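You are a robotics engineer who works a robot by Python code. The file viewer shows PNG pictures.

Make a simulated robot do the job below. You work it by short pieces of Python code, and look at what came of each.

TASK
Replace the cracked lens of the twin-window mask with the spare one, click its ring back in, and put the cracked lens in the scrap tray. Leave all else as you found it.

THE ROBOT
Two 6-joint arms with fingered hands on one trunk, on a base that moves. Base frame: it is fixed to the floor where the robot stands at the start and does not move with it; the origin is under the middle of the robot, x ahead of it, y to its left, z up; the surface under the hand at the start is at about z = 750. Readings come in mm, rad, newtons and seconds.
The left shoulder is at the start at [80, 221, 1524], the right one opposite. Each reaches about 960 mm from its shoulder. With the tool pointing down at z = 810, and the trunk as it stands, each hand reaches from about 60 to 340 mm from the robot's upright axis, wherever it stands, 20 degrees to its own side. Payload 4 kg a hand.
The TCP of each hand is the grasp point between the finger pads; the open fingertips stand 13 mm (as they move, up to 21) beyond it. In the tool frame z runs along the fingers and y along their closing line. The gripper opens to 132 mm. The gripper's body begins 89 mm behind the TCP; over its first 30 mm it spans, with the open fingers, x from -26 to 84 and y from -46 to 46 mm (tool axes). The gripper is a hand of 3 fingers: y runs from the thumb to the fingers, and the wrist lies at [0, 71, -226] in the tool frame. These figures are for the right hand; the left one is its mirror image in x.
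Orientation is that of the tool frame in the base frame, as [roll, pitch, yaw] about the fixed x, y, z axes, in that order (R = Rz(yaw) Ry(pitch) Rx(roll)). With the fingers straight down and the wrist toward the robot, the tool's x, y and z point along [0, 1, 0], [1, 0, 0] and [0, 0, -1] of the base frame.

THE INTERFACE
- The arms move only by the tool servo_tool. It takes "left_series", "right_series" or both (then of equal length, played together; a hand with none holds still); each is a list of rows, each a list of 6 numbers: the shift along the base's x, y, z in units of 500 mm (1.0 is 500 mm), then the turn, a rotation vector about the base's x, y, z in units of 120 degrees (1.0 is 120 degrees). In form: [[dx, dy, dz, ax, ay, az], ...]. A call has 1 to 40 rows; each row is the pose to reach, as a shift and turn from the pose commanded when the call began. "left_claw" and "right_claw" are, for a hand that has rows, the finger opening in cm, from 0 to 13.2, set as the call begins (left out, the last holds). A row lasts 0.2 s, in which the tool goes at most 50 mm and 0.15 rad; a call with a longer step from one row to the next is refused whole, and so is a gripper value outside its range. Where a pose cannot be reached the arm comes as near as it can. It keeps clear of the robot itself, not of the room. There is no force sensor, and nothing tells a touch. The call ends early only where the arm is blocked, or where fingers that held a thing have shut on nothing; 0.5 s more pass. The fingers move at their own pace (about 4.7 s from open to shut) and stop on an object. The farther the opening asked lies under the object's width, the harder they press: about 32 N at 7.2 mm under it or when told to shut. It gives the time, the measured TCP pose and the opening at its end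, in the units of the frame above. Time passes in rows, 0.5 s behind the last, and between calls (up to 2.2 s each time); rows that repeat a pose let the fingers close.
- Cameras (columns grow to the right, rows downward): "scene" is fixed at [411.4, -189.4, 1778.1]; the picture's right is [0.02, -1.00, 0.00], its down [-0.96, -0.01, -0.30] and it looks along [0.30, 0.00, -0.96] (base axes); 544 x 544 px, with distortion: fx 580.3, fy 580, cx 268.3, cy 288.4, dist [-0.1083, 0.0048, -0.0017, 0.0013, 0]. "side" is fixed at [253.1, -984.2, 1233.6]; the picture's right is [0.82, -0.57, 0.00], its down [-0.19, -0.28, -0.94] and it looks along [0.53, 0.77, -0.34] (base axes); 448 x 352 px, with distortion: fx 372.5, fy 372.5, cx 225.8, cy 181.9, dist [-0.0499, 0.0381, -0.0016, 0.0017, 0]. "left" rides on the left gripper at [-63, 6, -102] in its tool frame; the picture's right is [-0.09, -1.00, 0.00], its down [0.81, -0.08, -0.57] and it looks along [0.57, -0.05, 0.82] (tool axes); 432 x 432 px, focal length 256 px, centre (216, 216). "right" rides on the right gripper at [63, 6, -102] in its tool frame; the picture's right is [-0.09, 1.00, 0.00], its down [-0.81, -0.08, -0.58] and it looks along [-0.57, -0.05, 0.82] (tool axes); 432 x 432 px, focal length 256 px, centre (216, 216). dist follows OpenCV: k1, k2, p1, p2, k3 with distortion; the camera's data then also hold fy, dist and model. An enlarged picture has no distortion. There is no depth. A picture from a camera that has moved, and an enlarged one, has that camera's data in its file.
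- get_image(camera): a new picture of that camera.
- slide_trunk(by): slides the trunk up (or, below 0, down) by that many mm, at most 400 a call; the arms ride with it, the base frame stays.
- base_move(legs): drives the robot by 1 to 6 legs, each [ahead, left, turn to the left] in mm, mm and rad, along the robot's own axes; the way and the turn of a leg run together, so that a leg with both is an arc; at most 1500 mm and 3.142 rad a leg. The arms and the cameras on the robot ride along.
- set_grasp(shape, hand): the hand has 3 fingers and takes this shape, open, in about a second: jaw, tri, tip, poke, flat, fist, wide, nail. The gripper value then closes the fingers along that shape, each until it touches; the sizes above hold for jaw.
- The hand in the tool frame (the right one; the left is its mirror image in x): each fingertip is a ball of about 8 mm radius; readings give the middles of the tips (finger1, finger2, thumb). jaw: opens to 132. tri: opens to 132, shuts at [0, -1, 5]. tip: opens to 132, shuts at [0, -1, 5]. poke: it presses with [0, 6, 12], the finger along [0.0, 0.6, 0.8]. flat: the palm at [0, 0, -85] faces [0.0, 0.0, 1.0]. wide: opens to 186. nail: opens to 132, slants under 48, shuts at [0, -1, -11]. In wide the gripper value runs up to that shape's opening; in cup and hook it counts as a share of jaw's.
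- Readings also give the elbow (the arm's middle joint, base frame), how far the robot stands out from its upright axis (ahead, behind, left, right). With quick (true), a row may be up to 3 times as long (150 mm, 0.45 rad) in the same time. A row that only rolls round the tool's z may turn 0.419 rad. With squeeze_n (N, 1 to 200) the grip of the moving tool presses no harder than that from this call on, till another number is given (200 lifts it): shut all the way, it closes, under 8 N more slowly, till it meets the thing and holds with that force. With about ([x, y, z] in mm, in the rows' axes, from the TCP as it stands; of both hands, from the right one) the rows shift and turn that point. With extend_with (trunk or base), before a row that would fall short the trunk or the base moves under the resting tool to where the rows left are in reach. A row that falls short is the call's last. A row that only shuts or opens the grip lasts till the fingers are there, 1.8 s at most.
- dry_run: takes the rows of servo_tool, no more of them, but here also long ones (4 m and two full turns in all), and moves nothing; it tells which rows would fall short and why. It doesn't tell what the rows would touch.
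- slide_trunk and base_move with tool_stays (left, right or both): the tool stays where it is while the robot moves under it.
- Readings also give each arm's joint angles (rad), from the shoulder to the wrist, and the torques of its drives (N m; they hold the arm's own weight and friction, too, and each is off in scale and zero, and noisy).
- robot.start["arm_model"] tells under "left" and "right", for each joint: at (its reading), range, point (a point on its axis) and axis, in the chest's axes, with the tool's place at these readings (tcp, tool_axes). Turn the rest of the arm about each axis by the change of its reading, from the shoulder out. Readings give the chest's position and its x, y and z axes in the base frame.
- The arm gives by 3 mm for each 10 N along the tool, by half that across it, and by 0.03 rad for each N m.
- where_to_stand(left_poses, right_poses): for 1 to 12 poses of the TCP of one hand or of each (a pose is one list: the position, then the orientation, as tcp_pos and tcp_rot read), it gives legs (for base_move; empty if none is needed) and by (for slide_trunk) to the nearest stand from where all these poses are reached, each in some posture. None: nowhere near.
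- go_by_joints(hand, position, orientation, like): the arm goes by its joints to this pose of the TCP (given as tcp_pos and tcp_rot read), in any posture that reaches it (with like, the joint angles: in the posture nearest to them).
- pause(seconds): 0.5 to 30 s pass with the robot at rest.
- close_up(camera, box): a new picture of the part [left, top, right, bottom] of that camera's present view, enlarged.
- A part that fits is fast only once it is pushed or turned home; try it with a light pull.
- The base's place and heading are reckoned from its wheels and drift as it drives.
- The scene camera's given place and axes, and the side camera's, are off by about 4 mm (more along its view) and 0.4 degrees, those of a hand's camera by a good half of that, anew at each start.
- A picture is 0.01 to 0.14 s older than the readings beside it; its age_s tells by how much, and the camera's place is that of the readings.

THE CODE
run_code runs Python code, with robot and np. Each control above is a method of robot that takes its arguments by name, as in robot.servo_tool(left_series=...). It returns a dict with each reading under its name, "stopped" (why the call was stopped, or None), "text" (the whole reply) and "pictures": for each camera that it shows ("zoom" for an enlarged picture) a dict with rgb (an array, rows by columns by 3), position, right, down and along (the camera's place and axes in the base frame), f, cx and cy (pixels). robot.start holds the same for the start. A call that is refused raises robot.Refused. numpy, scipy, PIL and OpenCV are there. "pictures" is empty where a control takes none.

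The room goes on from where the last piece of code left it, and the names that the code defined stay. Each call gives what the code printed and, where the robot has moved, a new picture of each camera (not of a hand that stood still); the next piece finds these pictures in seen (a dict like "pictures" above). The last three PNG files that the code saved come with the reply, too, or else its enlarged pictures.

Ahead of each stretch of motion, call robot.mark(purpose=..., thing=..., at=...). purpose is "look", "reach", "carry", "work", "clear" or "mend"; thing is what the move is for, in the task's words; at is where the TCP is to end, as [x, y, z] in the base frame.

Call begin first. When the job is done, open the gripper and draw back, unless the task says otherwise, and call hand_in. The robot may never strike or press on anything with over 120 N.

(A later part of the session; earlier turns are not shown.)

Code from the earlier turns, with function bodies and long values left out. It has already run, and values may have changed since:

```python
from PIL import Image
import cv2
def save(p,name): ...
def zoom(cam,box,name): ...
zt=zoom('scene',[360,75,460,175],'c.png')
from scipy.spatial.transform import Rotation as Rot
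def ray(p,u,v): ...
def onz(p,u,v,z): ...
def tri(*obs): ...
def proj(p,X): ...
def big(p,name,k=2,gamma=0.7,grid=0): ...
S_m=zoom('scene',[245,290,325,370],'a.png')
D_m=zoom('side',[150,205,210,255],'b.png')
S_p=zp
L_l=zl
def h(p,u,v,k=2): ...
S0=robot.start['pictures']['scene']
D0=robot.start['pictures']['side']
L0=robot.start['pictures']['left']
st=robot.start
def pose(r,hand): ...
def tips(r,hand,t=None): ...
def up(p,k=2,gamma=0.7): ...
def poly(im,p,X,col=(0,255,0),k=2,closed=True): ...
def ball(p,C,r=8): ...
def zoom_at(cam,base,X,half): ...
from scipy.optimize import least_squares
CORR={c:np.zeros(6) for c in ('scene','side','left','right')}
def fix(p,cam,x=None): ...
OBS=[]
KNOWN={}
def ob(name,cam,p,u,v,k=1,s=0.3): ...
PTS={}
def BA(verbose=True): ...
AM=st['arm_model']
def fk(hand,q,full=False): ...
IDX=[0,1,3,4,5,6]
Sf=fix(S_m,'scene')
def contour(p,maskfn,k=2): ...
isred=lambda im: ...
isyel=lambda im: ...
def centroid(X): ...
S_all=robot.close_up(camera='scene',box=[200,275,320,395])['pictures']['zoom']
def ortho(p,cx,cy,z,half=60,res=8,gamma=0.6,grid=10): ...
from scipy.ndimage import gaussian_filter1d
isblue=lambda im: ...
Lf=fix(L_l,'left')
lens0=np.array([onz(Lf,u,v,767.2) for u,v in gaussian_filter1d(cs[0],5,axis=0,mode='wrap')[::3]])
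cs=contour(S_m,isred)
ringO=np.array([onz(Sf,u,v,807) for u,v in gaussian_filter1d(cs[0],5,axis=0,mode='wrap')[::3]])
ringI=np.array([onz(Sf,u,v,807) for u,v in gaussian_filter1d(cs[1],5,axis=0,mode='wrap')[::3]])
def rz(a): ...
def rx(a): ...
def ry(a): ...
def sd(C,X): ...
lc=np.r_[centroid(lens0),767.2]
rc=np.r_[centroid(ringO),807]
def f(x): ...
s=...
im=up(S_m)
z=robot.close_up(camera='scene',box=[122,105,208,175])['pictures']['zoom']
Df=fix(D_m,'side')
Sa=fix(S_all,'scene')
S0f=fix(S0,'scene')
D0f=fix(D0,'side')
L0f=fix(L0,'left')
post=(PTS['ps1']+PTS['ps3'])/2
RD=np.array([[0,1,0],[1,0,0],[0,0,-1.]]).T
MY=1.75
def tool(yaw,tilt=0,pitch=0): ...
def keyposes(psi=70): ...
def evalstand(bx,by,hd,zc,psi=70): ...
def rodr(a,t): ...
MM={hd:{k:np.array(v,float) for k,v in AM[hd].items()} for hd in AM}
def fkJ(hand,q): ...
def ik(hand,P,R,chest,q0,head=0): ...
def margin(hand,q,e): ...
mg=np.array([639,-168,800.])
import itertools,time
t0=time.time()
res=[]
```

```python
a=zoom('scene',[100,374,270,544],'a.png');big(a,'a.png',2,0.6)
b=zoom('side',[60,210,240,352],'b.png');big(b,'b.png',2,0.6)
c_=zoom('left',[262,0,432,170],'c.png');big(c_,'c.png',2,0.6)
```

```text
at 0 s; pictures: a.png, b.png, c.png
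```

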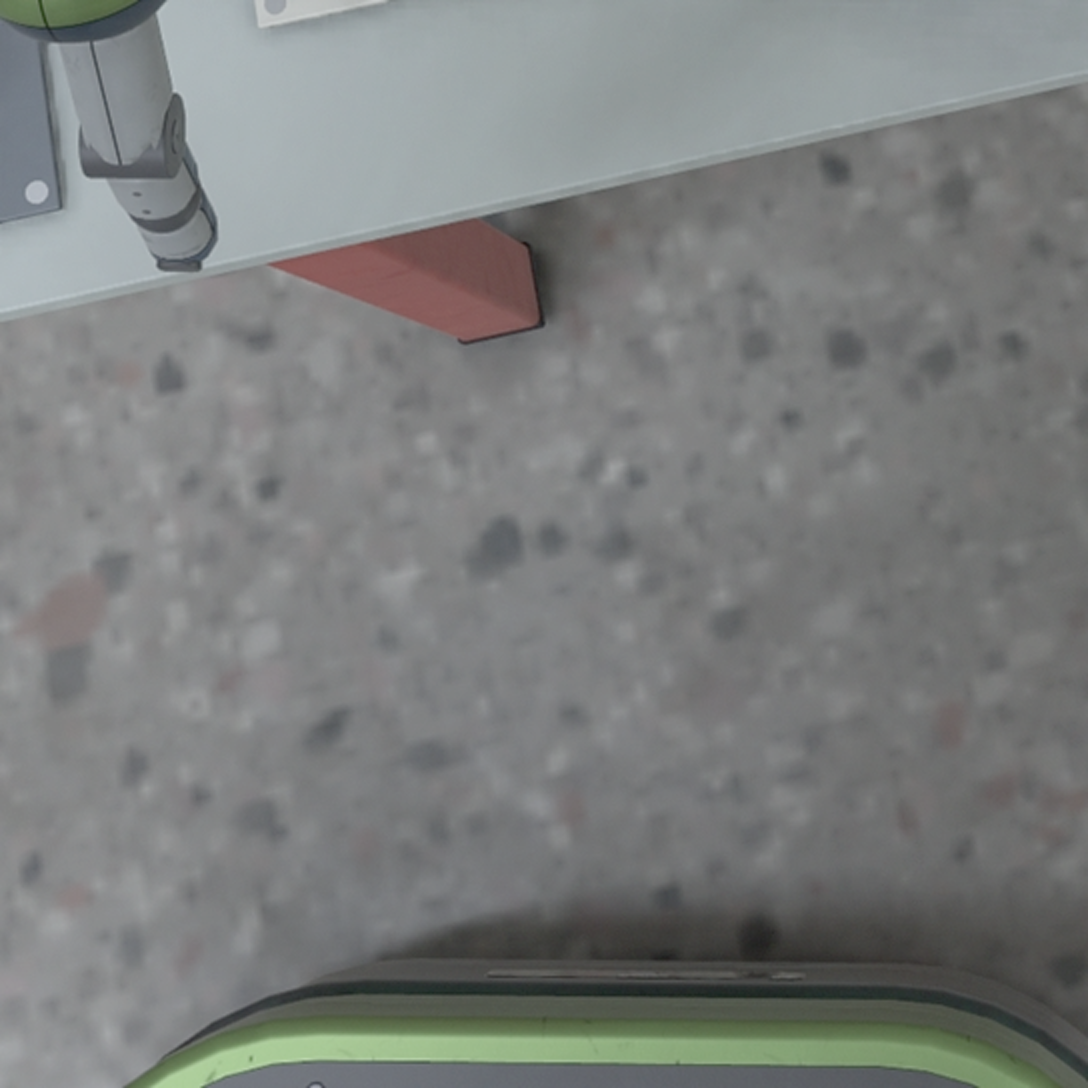

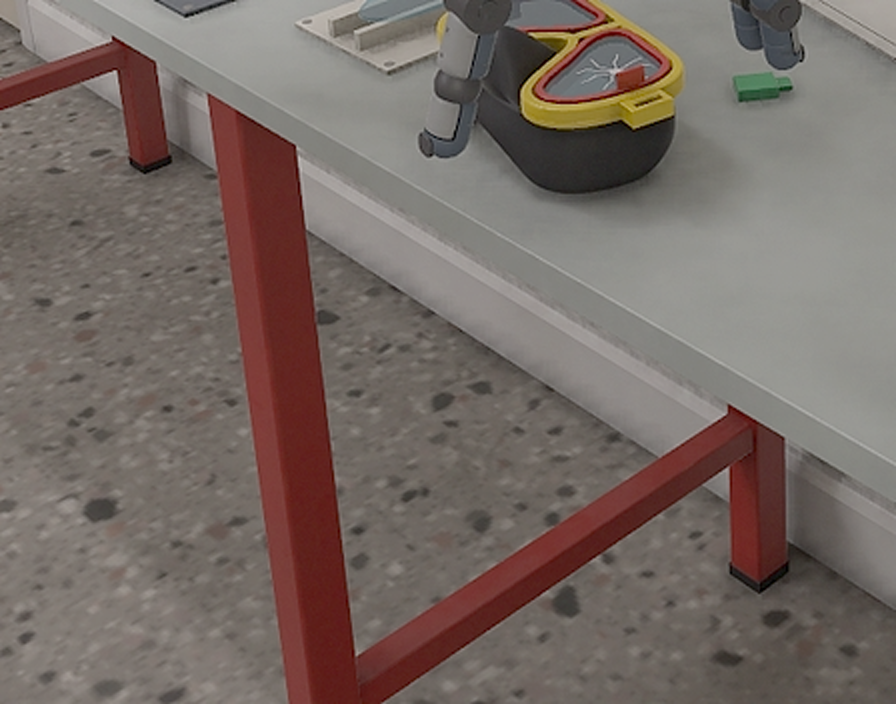

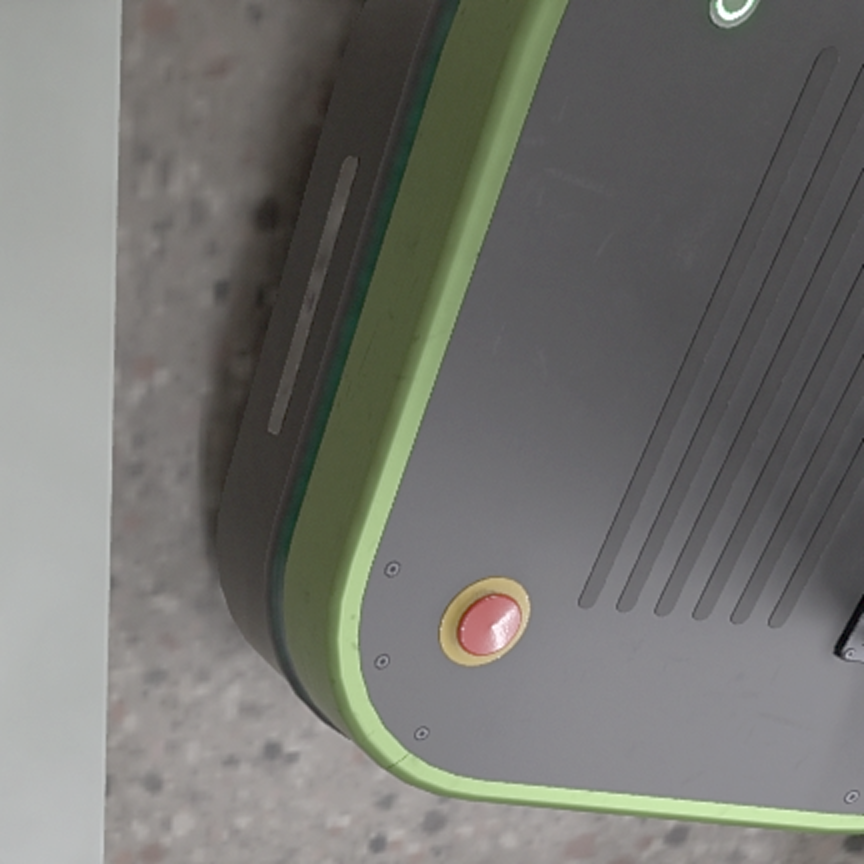

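```python
def keyposes(psi=70,mode=0,lay=(725,-110)):
    Rm=tool(MY,-45) if mode==0 else rz(MY)@rx(-30)@rz(180)@RD
    Lp=[('mid',[600,-50,900],tool(90))] if mode else []
    Lp+=[('pre',mg+[0,50,50],Rm),('mask',mg,Rm),('up',mg+[0,20,40],Rm)]
    pp=np.r_[post[:2],0]+rz(psi)@(mg-np.r_[rc[:2],0])
    Lp+=[('overpost',pp+[0,0,92],rz(psi)@Rm),('post',pp+[0,0,8],rz(psi)@Rm),('mid',[600,-50,880],tool(90)),('spare',[630,16,768],tool(137)),('drop',[645,-216,815],tool(127)),('ringpick',[*lay,763],tool(90)),('ringput',[643,-242,820],tool(92))]
    Rp=[('pre',[643,-262,880],tool(-88)),('tab',[643,-242,820],tool(-88)),('lay',[*lay,763],tool(-88)),('lens',[771,36,832],tool(-180+psi)),('wait',[680,-400,900],tool(-120))]
    return Lp,Rp
for mode,psi in ((0,60),(0,40),(1,20),(1,45)):
    res=[]
    for bx,by,zc in itertools.product((100,150,200,230),(0,-60,-120,-180),(1300,1360,1420,1460,1490,1524)):
        ms=[]
        for hand,ps in zip(('left','right'),keyposes(psi,mode)):
            q=st[hand+'_joint angles']
            for n,P,R in ps:
                q,e=ik(hand,P,R,np.array([bx+4,by-2,zc]),q,0);ms.append((round(margin(hand,q,e),2),hand[0]+n))
        res.append((sorted(ms)[:5],bx,by,zc))
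    print(mode,psi)
    for r in sorted(res,reverse=True)[:5]: print([(float(a),b) for a,b in r[0]],r[1:])
def row(P0,R0,P,R): return list(np.r_[(np.array(P,float)-P0)/500,Rot.from_matrix(R@R0.T).as_rotvec()/np.radians(120)])
# test of hand-to-hand clearance in the same relative geometry
off=np.array([-220,120,40])
r=robot.dry_run(left_series=[row(*pose(st,'left'),mg+off,tool(MY,-45))],right_series=[row(*pose(st,'right'),np.array([643,-242,820])+off,tool(-88))]);print(r['text'])
r=robot.dry_run(left_series=[row(*pose(st,'left'),mg+off,tool(MY,-10))],right_series=[row(*pose(st,'right'),np.array([643,-242,820])+off,tool(-88))]);print(r['text'])
```

```text
0 60
[(0.1, 'lpre'), (0.16, 'rlens'), (0.18, 'ldrop'), (0.18, 'lup'), (0.26, 'rlay')] (230, -120, 1524)
[(0.08, 'ldrop'), (0.13, 'lpre'), (0.21, 'lup'), (0.24, 'lmask'), (0.24, 'lringpick')] (200, -60, 1490)
[(0.06, 'lringpick'), (0.08, 'lpre'), (0.1, 'lmask'), (0.16, 'lup'), (0.17, 'ldrop')] (150, -60, 1460)
[(0.06, 'ldrop'), (0.06, 'lpre'), (0.14, 'lup'), (0.19, 'rpre'), (0.27, 'lmask')] (200, -60, 1460)
[(0.04, 'ldrop'), (0.05, 'rpre'), (0.1, 'lpre'), (0.16, 'lringpick'), (0.18, 'lup')] (150, 0, 1420)
0 40
[(0.08, 'ldrop'), (0.08, 'rlens'), (0.13, 'lpre'), (0.21, 'lup'), (0.22, 'loverpost')] (200, -60, 1490)
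[(0.06, 'lringpick'), (0.08, 'lpre'), (0.1, 'lmask'), (0.15, 'rlens'), (0.16, 'lup')] (150, -60, 1460)
[(0.06, 'ldrop'), (0.06, 'lpre'), (0.06, 'rlens'), (0.14, 'lup'), (0.17, 'loverpost')] (200, -60, 1460)
[(0.04, 'ldrop'), (0.05, 'rpre'), (0.1, 'lpre'), (0.16, 'lringpick'), (0.18, 'lup')] (150, 0, 1420)
[(0.02, 'ldrop'), (0.05, 'rlens'), (0.12, 'lmask'), (0.16, 'lringpick'), (0.2, 'lpre')] (230, -60, 1524)
1 20
[(-0.59, 'lmask'), (-0.57, 'lup'), (-0.57, 'rlens'), (-0.51, 'lpre'), (-0.5, 'loverpost')] (100, -180, 1300)
[(-0.63, 'lmask'), (-0.6, 'lup'), (-0.57, 'rlens'), (-0.53, 'lpre'), (-0.49, 'loverpost')] (150, -180, 1300)
[(-0.64, 'rlens'), (-0.59, 'lmask'), (-0.55, 'lup'), (-0.47, 'lpre'), (-0.44, 'loverpost')] (150, -180, 1360)
[(-0.65, 'rlens'), (-0.64, 'lmask'), (-0.59, 'lup'), (-0.49, 'lpre'), (-0.41, 'loverpost')] (200, -180, 1360)
[(-0.68, 'lmask'), (-0.64, 'lup'), (-0.59, 'rlens'), (-0.55, 'lpre'), (-0.48, 'loverpost')] (200, -180, 1300)
1 45
[(-0.99, 'lpost'), (-0.96, 'loverpost'), (-0.71, 'lmask'), (-0.66, 'lup'), (-0.56, 'lpre')] (230, -180, 1300)
[(-1.0, 'lpost'), (-0.97, 'loverpost'), (-0.68, 'lmask'), (-0.64, 'lup'), (-0.55, 'lpre')] (200, -180, 1300)
[(-1.01, 'lpost'), (-0.98, 'loverpost'), (-0.69, 'lmask'), (-0.62, 'lup'), (-0.51, 'lpre')] (230, -180, 1360)
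[(-1.02, 'lpost'), (-0.99, 'loverpost'), (-0.63, 'lmask'), (-0.6, 'lup'), (-0.53, 'lpre')] (150, -180, 1300)
[(-1.03, 'lpost'), (-0.99, 'loverpost'), (-0.64, 'lmask'), (-0.59, 'lup'), (-0.49, 'lpre')] (200, -180, 1360)
right hand would fall short: row 1 (row 1: joint 5 at its end (1 is at the shoulder); short by 300.0 mm and 1.518 rad; another posture of the arm reaches the last pose; with extend_with the robot looks for a place from which the rows are in reach)
left fingertips at the last pose, as now bent (base frame): [[491.0, -57.0, 848.0], [491.0, -40.0, 831.0], [342.0, -52.0, 840.0]]
right fingertips at the last pose, as now bent (base frame): [[437.0, -194.0, 856.0], [413.0, -194.0, 856.0], [419.0, -45.0, 857.0]]
right hand would fall short: row 1 (row 1: joint 5 at its end (1 is at the shoulder); short by 300.0 mm and 1.518 rad; another posture of the arm reaches the last pose; with extend_with the robot looks for a place from which the rows are in reach)
left fingertips at the last pose, as now bent (base frame): [[491.0, -57.0, 840.0], [490.0, -34.0, 836.0], [342.0, -50.0, 838.0]]
right fingertips at the last pose, as now bent (base frame): [[437.0, -194.0, 856.0], [413.0, -194.0, 856.0], [419.0, -45.0, 857.0]]
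at 0 s; pictures: scene, side
```

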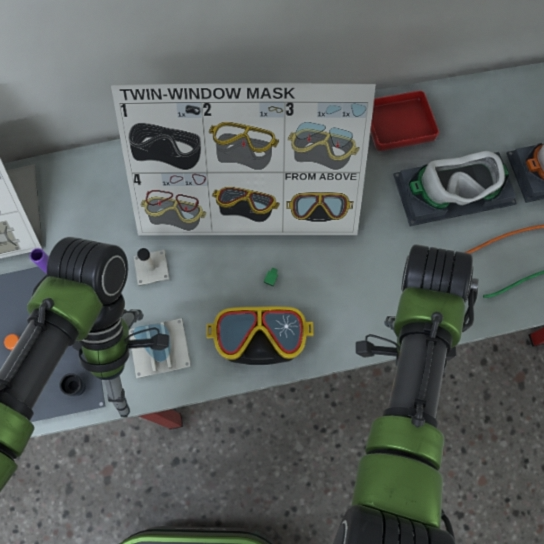

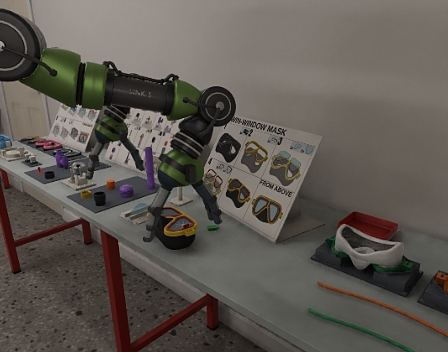

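```python
def show(r,hands=('left','right')):
    print('stopped:',r['stopped'],'t',r.get('clock'),'chest',r['chest position'],'base',r['robot x, y, heading'])
    for hd in hands:
        print(hd,r[hd+'_tcp_pos'],r[hd+'_tcp_rot'],'w',r[hd+'_gripper_width'],'tips',r[hd+'_fingertips'],'\n   q',r[hd+'_joint angles'],'tau',r[hd+'_joint torques'])
robot.mark(purpose='reach',thing='twin-window mask',at=[792,-82,898])
r=robot.base_move(legs=[[225,-115,0]]);show(r);last=r
```

```text
stopped: None t 1.9 chest [239.2, -121.4, 1523.7] base [229.9, -112.6, 0.008]
left [798.1, -81.6, 899.1] [-3.136, -0.004, 1.577] w 131.8 tips [[-12.3, 73.4, 4.5], [11.9, 74.5, 4.9], [0.3, -74.7, 4.0]] 
   q [-0.325, 0.672, 0.0, 0.634, 0.223, -1.965, 0.34] tau [-1.63, 18.75, 1.09, 6.32, -0.06, -0.73, 0.02]
right [792.8, -502.8, 898.4] [-3.135, -0.003, 1.577] w 132.1 tips [[12.1, 74.3, 4.5], [-12.5, 73.8, 4.8], [0.0, -75.4, 4.6]] 
   q [0.293, 0.599, 0.0, 0.766, -0.208, -2.032, -0.321] tau [-1.75, 17.04, 0.21, 7.06, -0.09, -0.54, 0.07]
at 2 s; pictures: scene, right, left, side
```

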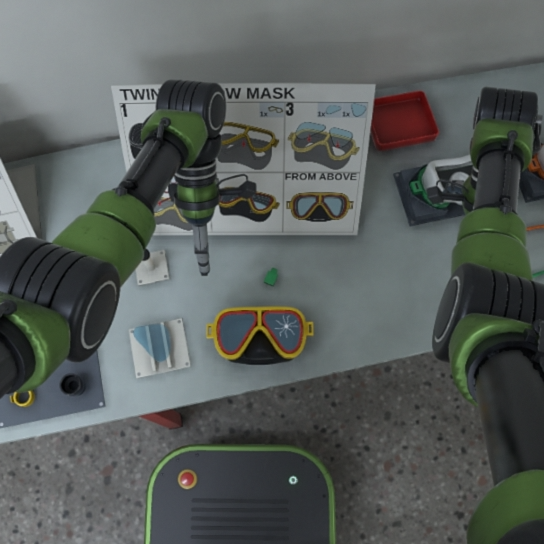

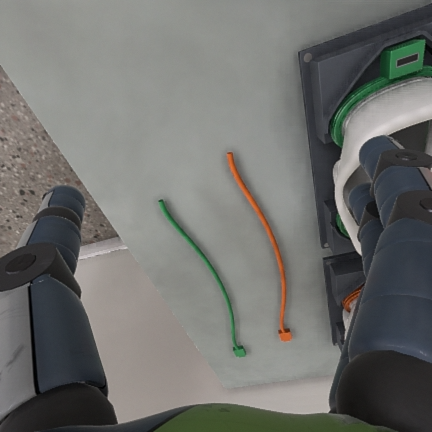

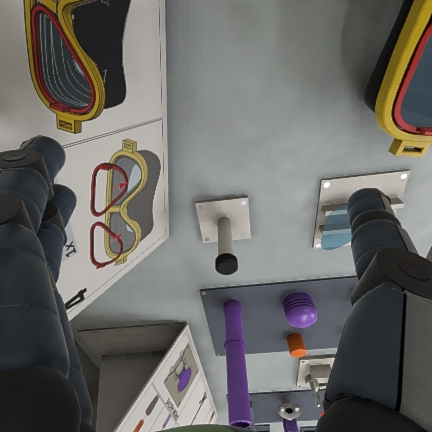

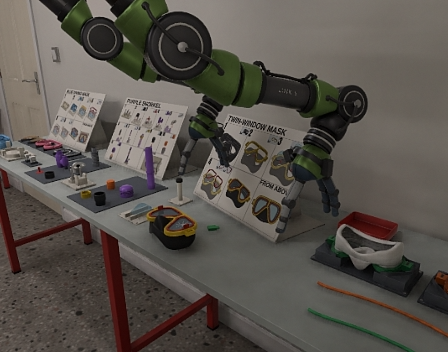

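```python
def Z(cam,box): return robot.close_up(camera=cam,box=[float(b) for b in box])['pictures']['zoom']
D_all=Z('side',[138,198,210,254]);D_post=Z('side',[155,170,205,210]);S_sp=Z('scene',[125,312,195,382]);D_sp=Z('side',[115,192,165,232])
L1=Z('left',[170,170,280,280]);L2=Z('left',[302,100,432,230])
def mark_pts(im,p,names=None,k=2):
    for n in (names or PTS):
        if (PTS[n]-p['position'])@p['along']<10: continue
        u,v=(proj(p,PTS[n])[0]+.5)*k-.5
        if 0<u<im.shape[1] and 0<v<im.shape[0]:
            cv2.drawMarker(im,(int(round(u)),int(round(v))),(0,255,0),cv2.MARKER_CROSS,7,1);cv2.putText(im,n,(int(u)+6,int(v)-6),0,0.4,(0,255,0))
    return im
def view(p,cam,name,k=2,g=0.6,names=None): Image.fromarray(mark_pts(up(p,k,g),fix(p,cam),names,k)).save(name)
view(D_all,'side','a.png',2,0.5);view(L1,'left','b.png');view(L2,'left','c.png')
```

```text
at 2 s; pictures: a.png, b.png, c.png
```

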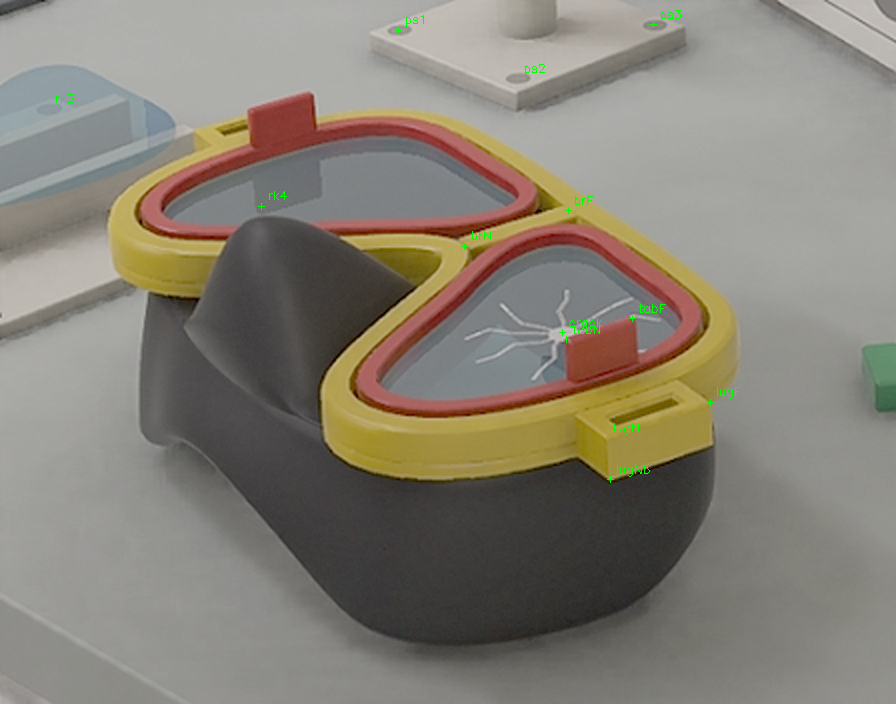

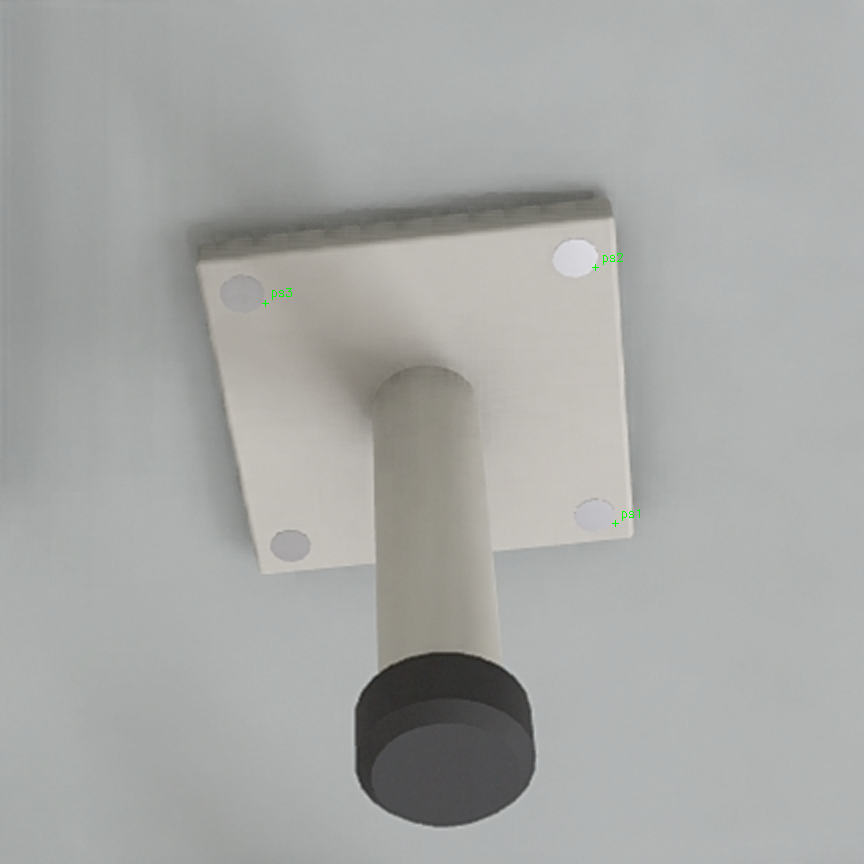

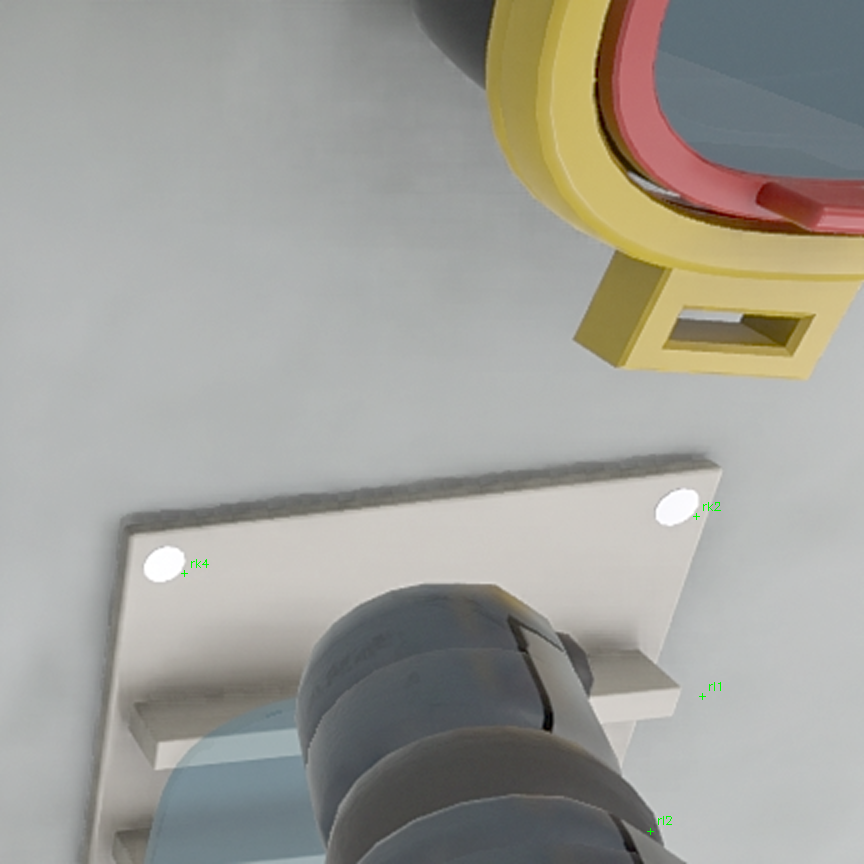

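```python
from scipy.spatial.transform import Slerp, RotationSpline
from scipy.interpolate import PchipInterpolator
OLD=set(KNOWN)
for o in OBS:
    if o[1]=='left': o[2]['old']=True
EP=np.zeros(6);VIEW={}
def BA(verbose=True,pr=None):
    global EP
    cams=list(CORR);names=sorted({o[0] for o in OBS if o[0] not in KNOWN})
    for n in names:
        if n not in PTS: PTS[n]=tri(*[(fix(o[2],o[1]),o[3],o[4]) for o in OBS if o[0]==n])[0]
    x0=np.r_[np.concatenate([CORR[c] for c in cams]),EP,np.concatenate([PTS[n] for n in names])]
    sig={'scene':[4,4,5,5,5,6],'side':[4,4,5,5,6,5],'left':[1.5,1.5,2.5,2.7,2.7,2.7],'right':[1.5,1.5,2.5,2.7,2.7,2.7]}
    groups={}
    for i,(n,cam,p,u,v,s) in enumerate(OBS): groups.setdefault((cam,tuple(p['position']),p['f'],p['cx'],p['cy']),[]).append(i)
    c0=np.array([600,0,850.])
    def f(x):
        C={c:x[6*i:6*i+6] for i,c in enumerate(cams)};P={n:x[30+3*i:33+3*i] for i,n in enumerate(names)}
        Re=Rot.from_rotvec(x[27:30]*1e-3).as_matrix();T=lambda X:Re@(X-c0)+c0+x[24:27]
        P.update({n:(T(X) if n in OLD else X) for n,X in KNOWN.items()})
        r=np.zeros((len(OBS),2))
        for key,ii in groups.items():
            p=OBS[ii[0]][2];q=fix(p,key[0],C[key[0]])
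            if p.get('old'):
                q['position']=T(q['position'])
                for a in ('right','down','along'): q[a]=Re@q[a]
            X=np.array([P[OBS[i][0]] for i in ii]);d=(X-q['position'])@q['along']
            r[ii]=(proj(q,X)-np.array([OBS[i][3:5] for i in ii]))*(d/q['f']/np.array([OBS[i][5] for i in ii]))[:,None]
        return np.r_[r.ravel(),np.concatenate([C[c]/sig[c] for c in cams]),x[24:30]/[4,4,0.4,1,1,4]]
    s=least_squares(f,x0,loss='soft_l1',f_scale=2,max_nfev=25)
    for i,c in enumerate(cams): CORR[c]=s.x[6*i:6*i+6]
    EP=s.x[24:30]
    for i,n in enumerate(names): PTS[n]=s.x[30+3*i:33+3*i]
    if verbose:
        for c in cams: print(c,CORR[c])
        print('epoch',EP)
        for n in (pr or names): print(n,PTS[n],end='; ')
        print();r=s.fun[:2*len(OBS)].reshape(-1,2)
        print('rms',np.sqrt((r**2).mean()),[(o[0],o[1],(e*o[5]).round(2)) for o,e in zip(OBS,r) if np.abs(e).max()>1.7])
for n,uv in [('ps1',(594,515)),('ps2',(574,258)),('ps3',(242,293)),('ps4',(290,545)),('ptop',(446,774))]: ob(n,'left',L1,*uv,2)
ob('ps4','scene',S_p,152,209);ob('ptop','scene',S_p,207,170)
for n,uv in [('rk4',(164,563)),('rk2',(677,507)),('rl1',(680,688))]: ob(n,'left',L2,*uv,2)
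BA()
CMD={hd:pose(last,hd) for hd in ('left','right')}
def path(hand,wps,n=None,v=40,w=0.125,ease=True):
    Ps=np.array([CMD[hand][0]]+[np.array(a,float) for a,b in wps]);Rs=Rot.from_matrix([CMD[hand][1]]+[b for a,b in wps])
    seg=np.maximum(np.linalg.norm(np.diff(Ps,axis=0),axis=1)/v,(Rs[1:]*Rs[:-1].inv()).magnitude()/w)+1e-6
    T=np.r_[0,np.cumsum(seg)]
    need=int(np.ceil(T[-1]*(1.25 if ease else 1)))
    if n is None: return max(need,1)
    u=np.arange(1,n+1)/n
    if ease and n>2:
        a=0.2;vm=1/(1-a);u=np.where(u<a,vm*u*u/2/a,np.where(u>1-a,1-vm*(1-u)**2/2/a,vm*(u-a/2)))
    t=np.clip(u*T[-1],0,T[-1])
    return PchipInterpolator(T,Ps)(t),Slerp(T,Rs)(t).as_matrix()
def go(left=None,right=None,n=None,hold=0,dry=False,v=40,w=0.125,ease=True,quiet=False,**kw):
    global last
    W={hd:x for hd,x in (('left',left),('right',right)) if x}
    if n is None: n=max(path(hd,x,None,v,w,ease) for hd,x in W.items())
    args={};PP={}
    for hd,x in W.items():
        P,R=path(hd,x,n,v,w,ease);PP[hd]=(P,R)
        rows=[row(*CMD[hd],p,r) for p,r in zip(P,R)];rows+=[rows[-1]]*hold
        args[hd+'_series']=[[float(a) for a in r] for r in rows]
    if dry:
        for hd,(P,R) in PP.items():
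            q=last[hd+'_joint angles'];ms=[]
            for p,r in zip(P,R):
                q,e=ik(hd,p,r,np.array(last['chest position']),q,last['robot x, y, heading'][2]);ms.append(margin(hd,q,e))
            print(hd,n,'margins',np.array(ms),'q',q)
        print(robot.dry_run(**args)['text']);return PP
    r=robot.servo_tool(**args,**kw);last=r
    for hd,(P,R) in PP.items(): CMD[hd]=(P[-1],R[-1])
    if not quiet: show(r,list(W))
    for hd in W:
        p,R=pose(r,hd);print(hd,'meas-cmd',p-CMD[hd][0],np.degrees(Rot.from_matrix(R@CMD[hd][1].T).as_rotvec()))
    if r['stopped']: print(r['text'])
    return r
tab=(PTS['tabF']+PTS['tabN'])/2
mg=np.array([642,-169,800.])
WL=[(np.array([700,-95,895.]),tool(MY+6,-25)),(mg+[0,62,62],tool(MY,-45))]
WR=[(np.array([740,-400,900.]),tool(-35,0,-8)),(tab+[0,-15,60],tool(MY-90))]
go(WL,WR,dry=True)
```

```text
scene [-1.12 -2.57 -2.99  3.77  2.85  6.32]
side [ 1.15 -2.3  -0.41 -3.37  1.58  0.62]
left [-0.24  0.75  1.77 -1.39  2.08 -1.41]
right [-0.  0. -0. -0. -0. -0.]
epoch [ 3.14 -0.82 -0.14  0.34 -0.12  0.47]
brF [ 677.46 -171.48  808.  ]; brN [ 651.8  -172.27  806.74]; crack [ 650.67 -218.04  805.39]; lugF [ 659.13 -264.13  806.6 ]; lugN [ 635.39 -264.63  805.96]; lugNb [ 635.41 -265.    796.83]; ps1 [745.99  53.17 755.8 ]; ps2 [756.84   6.4  755.78]; ps3 [803.53  16.78 756.19]; ps4 [792.85  63.78 755.94]; ptop [774.33  35.81 828.67]; rk1 [572.48  44.26 753.55]; rk2 [591.94 -41.77 753.74]; rk3 [650.58  62.17 753.55]; rk4 [670.15 -23.92 753.81]; rl1 [584.06 -15.6  765.16]; rl2 [577.83  11.68 765.03]; tabF [ 653.92 -242.69  817.81]; tabN [ 638.57 -243.11  817.67]; 
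rms 0.41188344573003527 []
left 16 margins [ 0.06  0.02 -0.01 -0.04 -0.05 -0.05 -0.04 -0.03 -0.02 -0.01 -0.    0.01  0.03  0.04  0.05  0.05] q [-0.13  0.11  0.    1.16  0.75 -1.96 -0.11]
right 16 margins [-0.01 -0.04 -0.08 -0.11 -0.12 -0.1  -0.07 -0.05 -0.    0.05  0.13  0.21  0.3   0.38  0.44  0.45] q [-0.03 -0.13  0.    1.68  0.7  -1.55  1.56]
left hand would fall short: row 3, 4, 5, 6, 7, 8, 9, 10, 11, 12 (row 3: joint 5 at its end (1 is at the shoulder); short by 4.0 mm and 0.017 rad; another posture of the arm reaches the last pose; with extend_with the robot looks for a place from which the rows are in reach)
right hand would fall short: row 2, 3, 4, 5, 6, 7, 8, 9, 10, 11, 12, 13, 14, 15, 16 (row 2: joint 5 at its end (1 is at the shoulder); short by 12.0 mm and 0.052 rad; another posture of the arm reaches the last pose; with extend_with the robot looks for a place from which the rows are in reach)
left fingertips at the last pose, as now bent (base frame): [[711.0, -114.0, 869.0], [711.0, -97.0, 852.0], [562.0, -110.0, 861.0]]
right fingertips at the last pose, as now bent (base frame): [[657.0, -328.0, 876.0], [633.0, -329.0, 876.0], [640.0, -180.0, 876.0]]
at 2 s; pictures: scene, side
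```

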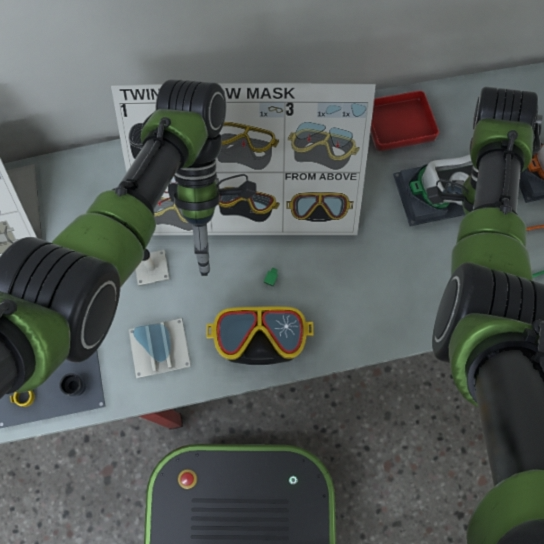

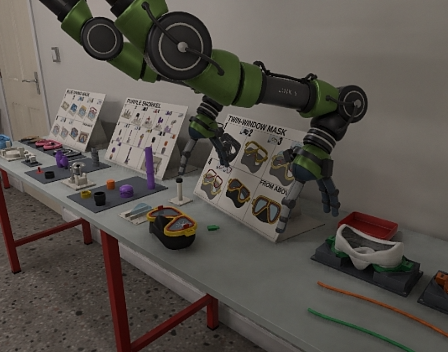

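```python
WL=[(np.array([710,-95,890.]),tool(MY+4,-22,-10)),(mg+[0,60,60],tool(MY,-45,-3))]
WR=[(np.array([745,-400,895.]),tool(-25,0,-17)),(tab+[0,-12,55],tool(MY-90))]
go(WL,WR,dry=True);
```

```text
left 17 margins [ 0.06  0.03  0.   -0.01 -0.    0.02  0.04  0.08  0.1   0.1   0.1   0.1   0.1   0.1   0.1   0.1   0.1 ] q [-0.13  0.08  0.    1.21  0.76 -1.91 -0.1 ]
right 17 margins [-0.01 -0.04 -0.07 -0.07 -0.04  0.02  0.02  0.04  0.07  0.11  0.16  0.22  0.29  0.36  0.42  0.46  0.47] q [-0.04 -0.12  0.    1.66  0.7  -1.54  1.56]
right hand would fall short: row 1, 2, 3, 4, 5, 6, 7, 8, 9, 10, 11, 12, 13, 14, 15, 16, 17 (row 1: joint 5 at its end (1 is at the shoulder); short by 3.0 mm and 0.017 rad; another posture of the arm reaches the last pose; with extend_with the robot looks for a place from which the rows are in reach)
left fingertips at the last pose, as now bent (base frame): [[711.0, -113.0, 870.0], [711.0, -96.0, 853.0], [563.0, -114.0, 856.0]]
right fingertips at the last pose, as now bent (base frame): [[657.0, -325.0, 871.0], [633.0, -326.0, 871.0], [640.0, -177.0, 871.0]]
at 2 s; pictures: scene, side
```

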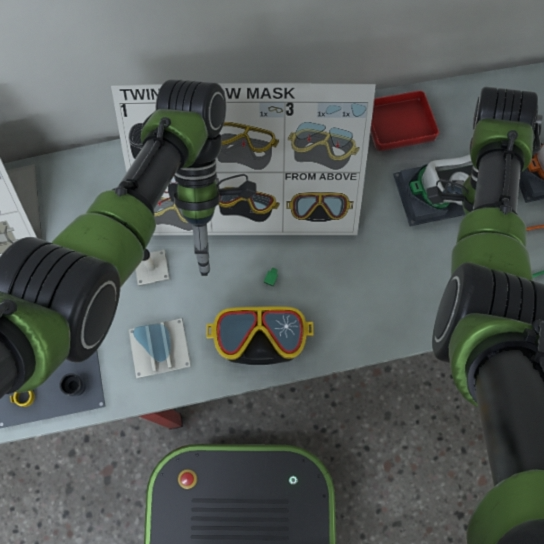

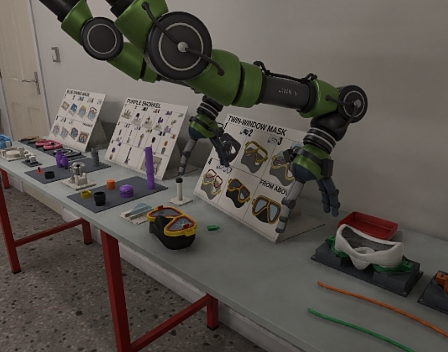

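```python
WL=[(np.array([785,-84,894.]),tool(1,-3,-5)),(np.array([710,-95,888.]),tool(MY+4,-22,-11)),(mg+[0,60,60],tool(MY,-45,-3))]
WR=[(np.array([797,-488,893.]),tool(0,0,-8)),(np.array([745,-400,890.]),tool(-25,0,-20)),(tab+[0,-12,55],tool(MY-90))]
go(WL,WR,dry=True);
```

```text
left 18 margins [0.06 0.05 0.04 0.04 0.04 0.04 0.06 0.08 0.11 0.12 0.11 0.11 0.1  0.1  0.1  0.1  0.1  0.1 ] q [-0.13  0.08  0.    1.21  0.76 -1.91 -0.1 ]
right 18 margins [0.   0.01 0.03 0.02 0.02 0.04 0.08 0.08 0.09 0.11 0.14 0.19 0.25 0.31 0.38 0.43 0.46 0.47] q [-0.04 -0.12  0.    1.66  0.7  -1.54  1.56]
every row is in reach
left fingertips at the last pose, as now bent (base frame): [[711.0, -113.0, 870.0], [711.0, -96.0, 853.0], [563.0, -114.0, 856.0]]
right fingertips at the last pose, as now bent (base frame): [[657.0, -325.0, 871.0], [633.0, -326.0, 871.0], [640.0, -177.0, 871.0]]
at 2 s; pictures: scene, side
```

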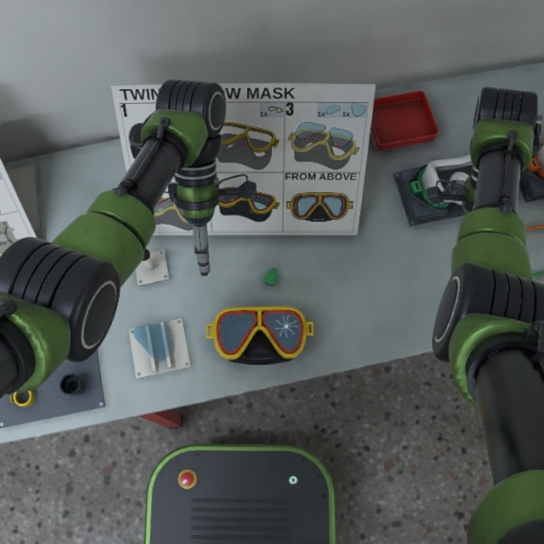

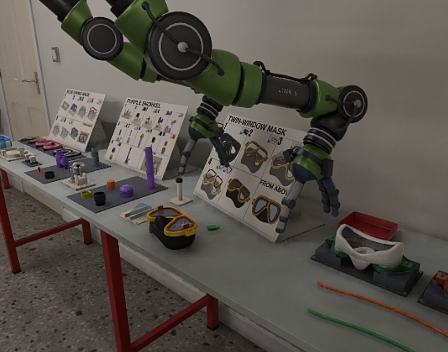

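```python
def mk(purpose,thing,at): robot.mark(purpose=purpose,thing=thing,at=[float(round(a,1)) for a in at])
mk('reach','twin-window mask and its ring',WR[-1][0])
go(WL,WR,left_claw=11.0,right_claw=1.8);
```

```text
stopped: None t 6.8 chest [231.9, -115.8, 1523.7] base [230.4, -112.3, 0.008]
left [636.1, -105.2, 862.7] [3.091, 0.784, 1.608] w 110.2 tips [[-11.7, 62.6, 5.5], [11.5, 61.9, 5.1], [0.3, -63.6, 4.5]] 
   q [-0.127, 0.068, 0.0, 1.234, 0.764, -1.913, -0.087] tau [-1.41, 9.09, 0.68, 6.09, 0.38, -0.52, -0.11]
right [642.6, -252.0, 876.9] [3.14, 0.006, 0.031] w 19.3 tips [[11.8, 17.1, 4.5], [-12.6, 17.2, 4.7], [-0.2, -18.0, 3.9]] 
   q [-0.038, -0.12, 0.0, 1.67, 0.696, -1.552, 1.571] tau [-0.64, 5.35, 0.73, 8.28, 0.48, 0.02, 0.17]
left meas-cmd [-5.9  3.8  2.7] [0.08 0.07 0.31]
right meas-cmd [-3.65  2.9   4.16] [-0.1   0.34  0.03]
at 7 s; pictures: scene, right, left, side
```

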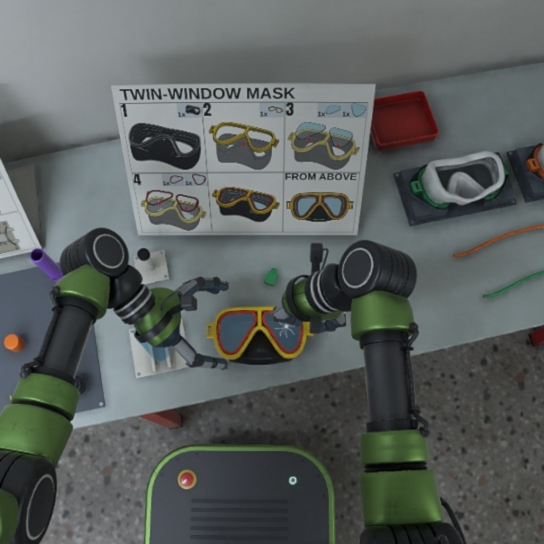

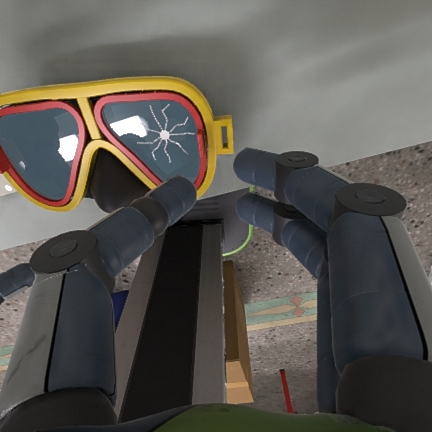

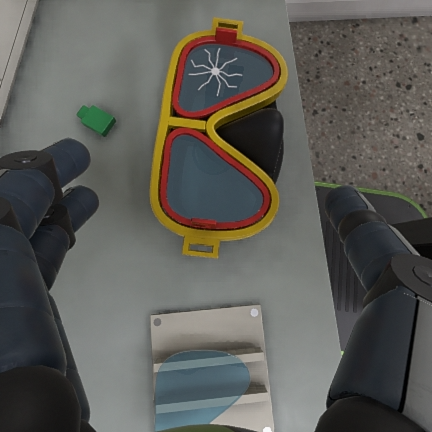

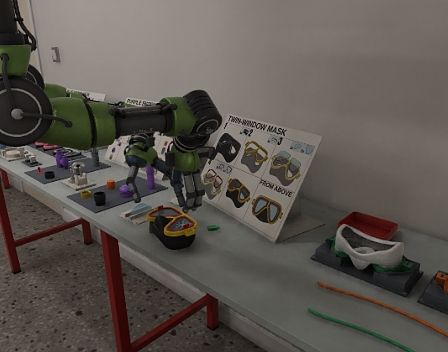

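```python
r=robot.get_image(camera='left');print(r.keys());print(r['text'])
L3=Z('left',[150,5,300,155]);L4=Z('left',[120,270,282,432]);R1=Z('right',[70,60,270,260])
view(L3,'left','a.png');view(L4,'left','b.png');view(R1,'right','c.png')
```

```text
dict_keys(['stopped', 'text', 'taken', 'pictures'])
taken
at 7 s; pictures: a.png, b.png, c.png
```

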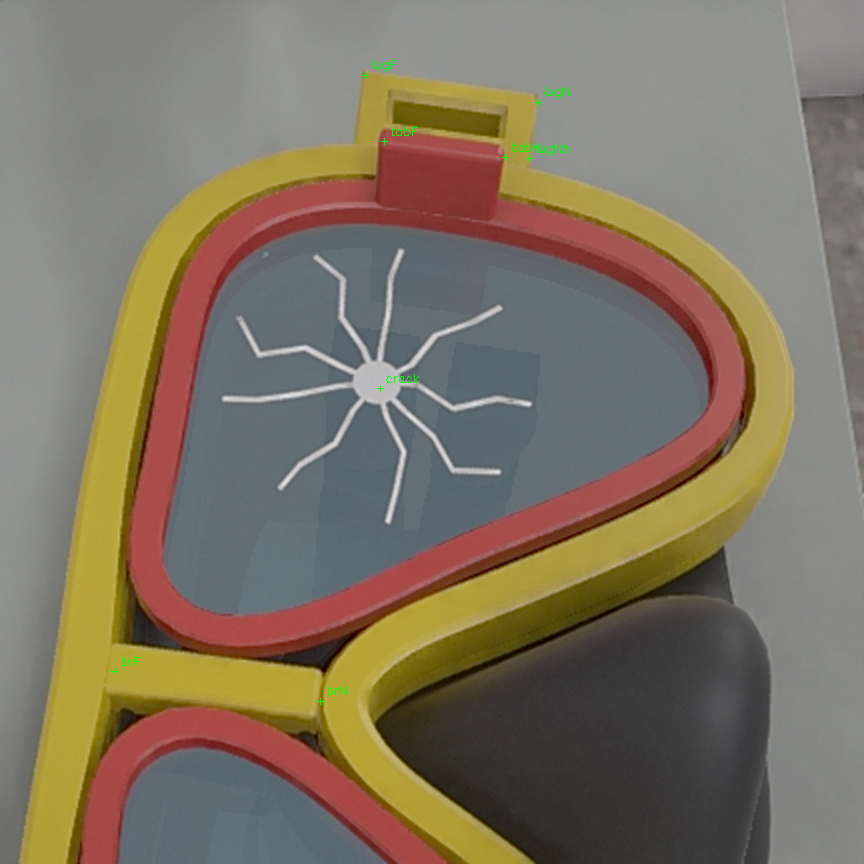

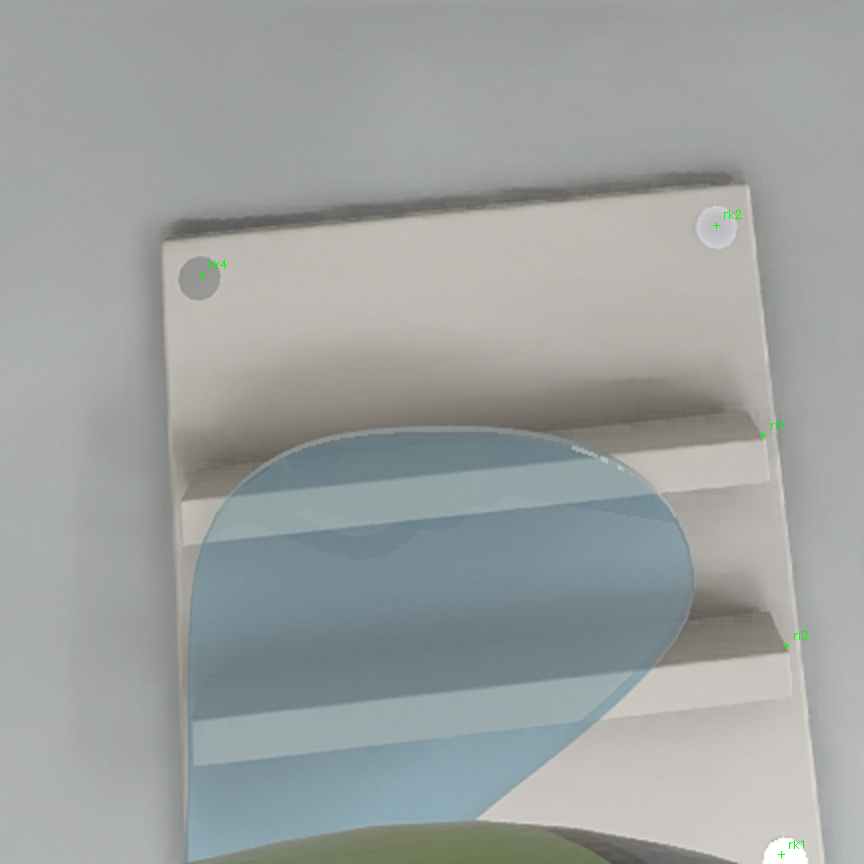

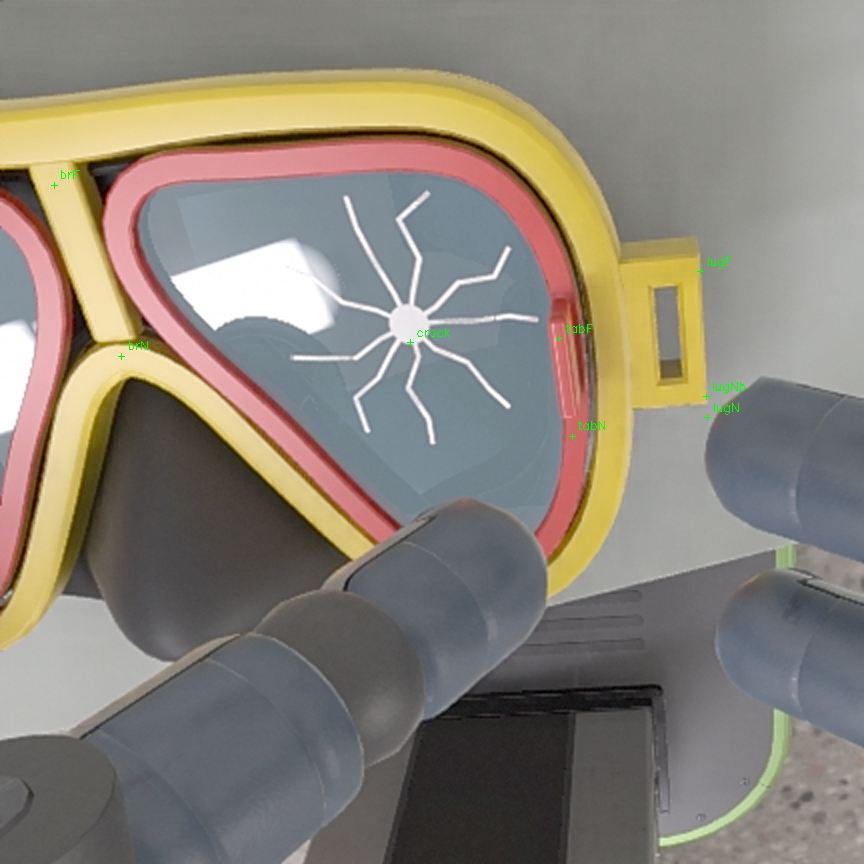

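```python
ck={'c1':((516,344),(223,399),(346,197)),'c2':((611,346),(239,317),(429,192)),'c3':((696,411),(315,256),(509,247)),'c4':((720,496),(402,250),(537,319)),'c5':((672,605),(501,307),(509,407)),'c6':((564,648),(531,404),(434,444)),'c7':((481,626),(500,472),(368,432)),'c8':((405,522),(388,523),(292,357)),'c9':((425,412),(279,489),None)}
for n,(a,b,c) in ck.items():
    ob(n,'scene',S_m,*a,2);ob(n,'left',L3,*b,2)
    if c: ob(n,'right',R1,*c,2)
for n,b,c in [('crack',(377,382),(409,323)),('lugF',(363,70),(697,254)),('lugN',(537,96),(707,403)),('tabF',(382,135),(558,320)),('tabN',(502,149),(571,418)),('brF',(111,668),(52,166)),('brN',(319,696),(118,340))]:
    ob(n,'left',L3,*b,2);ob(n,'right',R1,*c,2)
for n,uv in [('rk4',(199,278)),('rk2',(717,227)),('rl1',(765,435)),('rl2',(787,650)),('rk1',(785,859))]: ob(n,'left',L4,*uv,2)
BA()
TRn=tips(last,'right')
a=zoom_at('side',D0f,TRn.mean(0),22);im=up(a,2,0.5)
for C in TRn: poly(im,fix(a,'side'),ball(fix(a,'side'),C))
Image.fromarray(im).save('a.png')
b=Z('right',[140,120,300,280]);im=up(b,2,0.6)
for C in TRn: poly(im,fix(b,'right'),ball(fix(b,'right'),C))
Image.fromarray(im).save('b.png')
c_=Z('left',[200,85,320,205]);view(c_,'left','c.png',2,0.4)
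def tcp_from_cam(p,hand):
    p0=st['pictures'][hand];P0,R0_=pose(st,hand)
    A0=np.c_[p0['right'],p0['down'],p0['along']];A=np.c_[p['right'],p['down'],p['along']]
    R=Rot.from_matrix(A@A0.T@R0_).as_matrix();return p['position']-R@R0_.T@(p0['position']-P0),R
print(tcp_from_cam(b,'right')[0],tcp_from_cam(c_,'left')[0],tcp_from_cam(L1,'left')[0])
```

```text
scene [-0.12 -4.12 -2.83  2.57  1.57  5.59]
side [ 2.48 -2.83  0.24 -3.68  0.34  0.89]
left [-0.67  1.4   2.43 -0.34  3.33 -1.15]
right [-0.09  2.13  0.15 -0.89 -0.12 -0.49]
epoch [ 3.26 -1.07  0.05  0.07 -0.07  1.06]
brF [ 677.78 -171.2   808.07]; brN [ 652.08 -171.99  806.99]; c1 [ 670.52 -212.    805.75]; c2 [ 670.39 -224.29  805.68]; c3 [ 661.89 -235.11  805.62]; c4 [ 650.71 -238.12  805.48]; c5 [ 636.51 -231.91  805.34]; c6 [ 630.8  -218.31  805.24]; c7 [ 633.6  -207.72  805.31]; c8 [ 647.01 -198.05  805.36]; c9 [ 661.43 -200.43  805.64]; crack [ 651.16 -217.83  805.51]; lugF [ 659.5  -263.71  806.73]; lugN [ 635.69 -264.43  806.18]; lugNb [ 635.81 -264.73  796.99]; ps1 [746.04  53.56 755.86]; ps2 [756.93   6.81 755.87]; ps3 [803.57  17.21 756.26]; ps4 [792.89  64.25 755.84]; ptop [774.48  36.18 828.69]; rk1 [572.5   44.48 753.84]; rk2 [592.12 -41.37 753.88]; rk3 [650.62  62.5  753.7 ]; rk4 [670.33 -23.47 753.91]; rl1 [584.24 -15.31 765.27]; rl2 [578.01  12.05 765.18]; tabF [ 654.32 -242.43  817.95]; tabN [ 639.08 -242.93  817.9 ]; 
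rms 0.36895787797077195 [('tabN', 'scene', array([ 0.2 , -0.53]))]
[ 642.72 -251.96  877.57] [ 638.45 -106.23  861.23] [798.58 -80.98 896.81]
at 7 s; pictures: a.png, b.png, c.png
```

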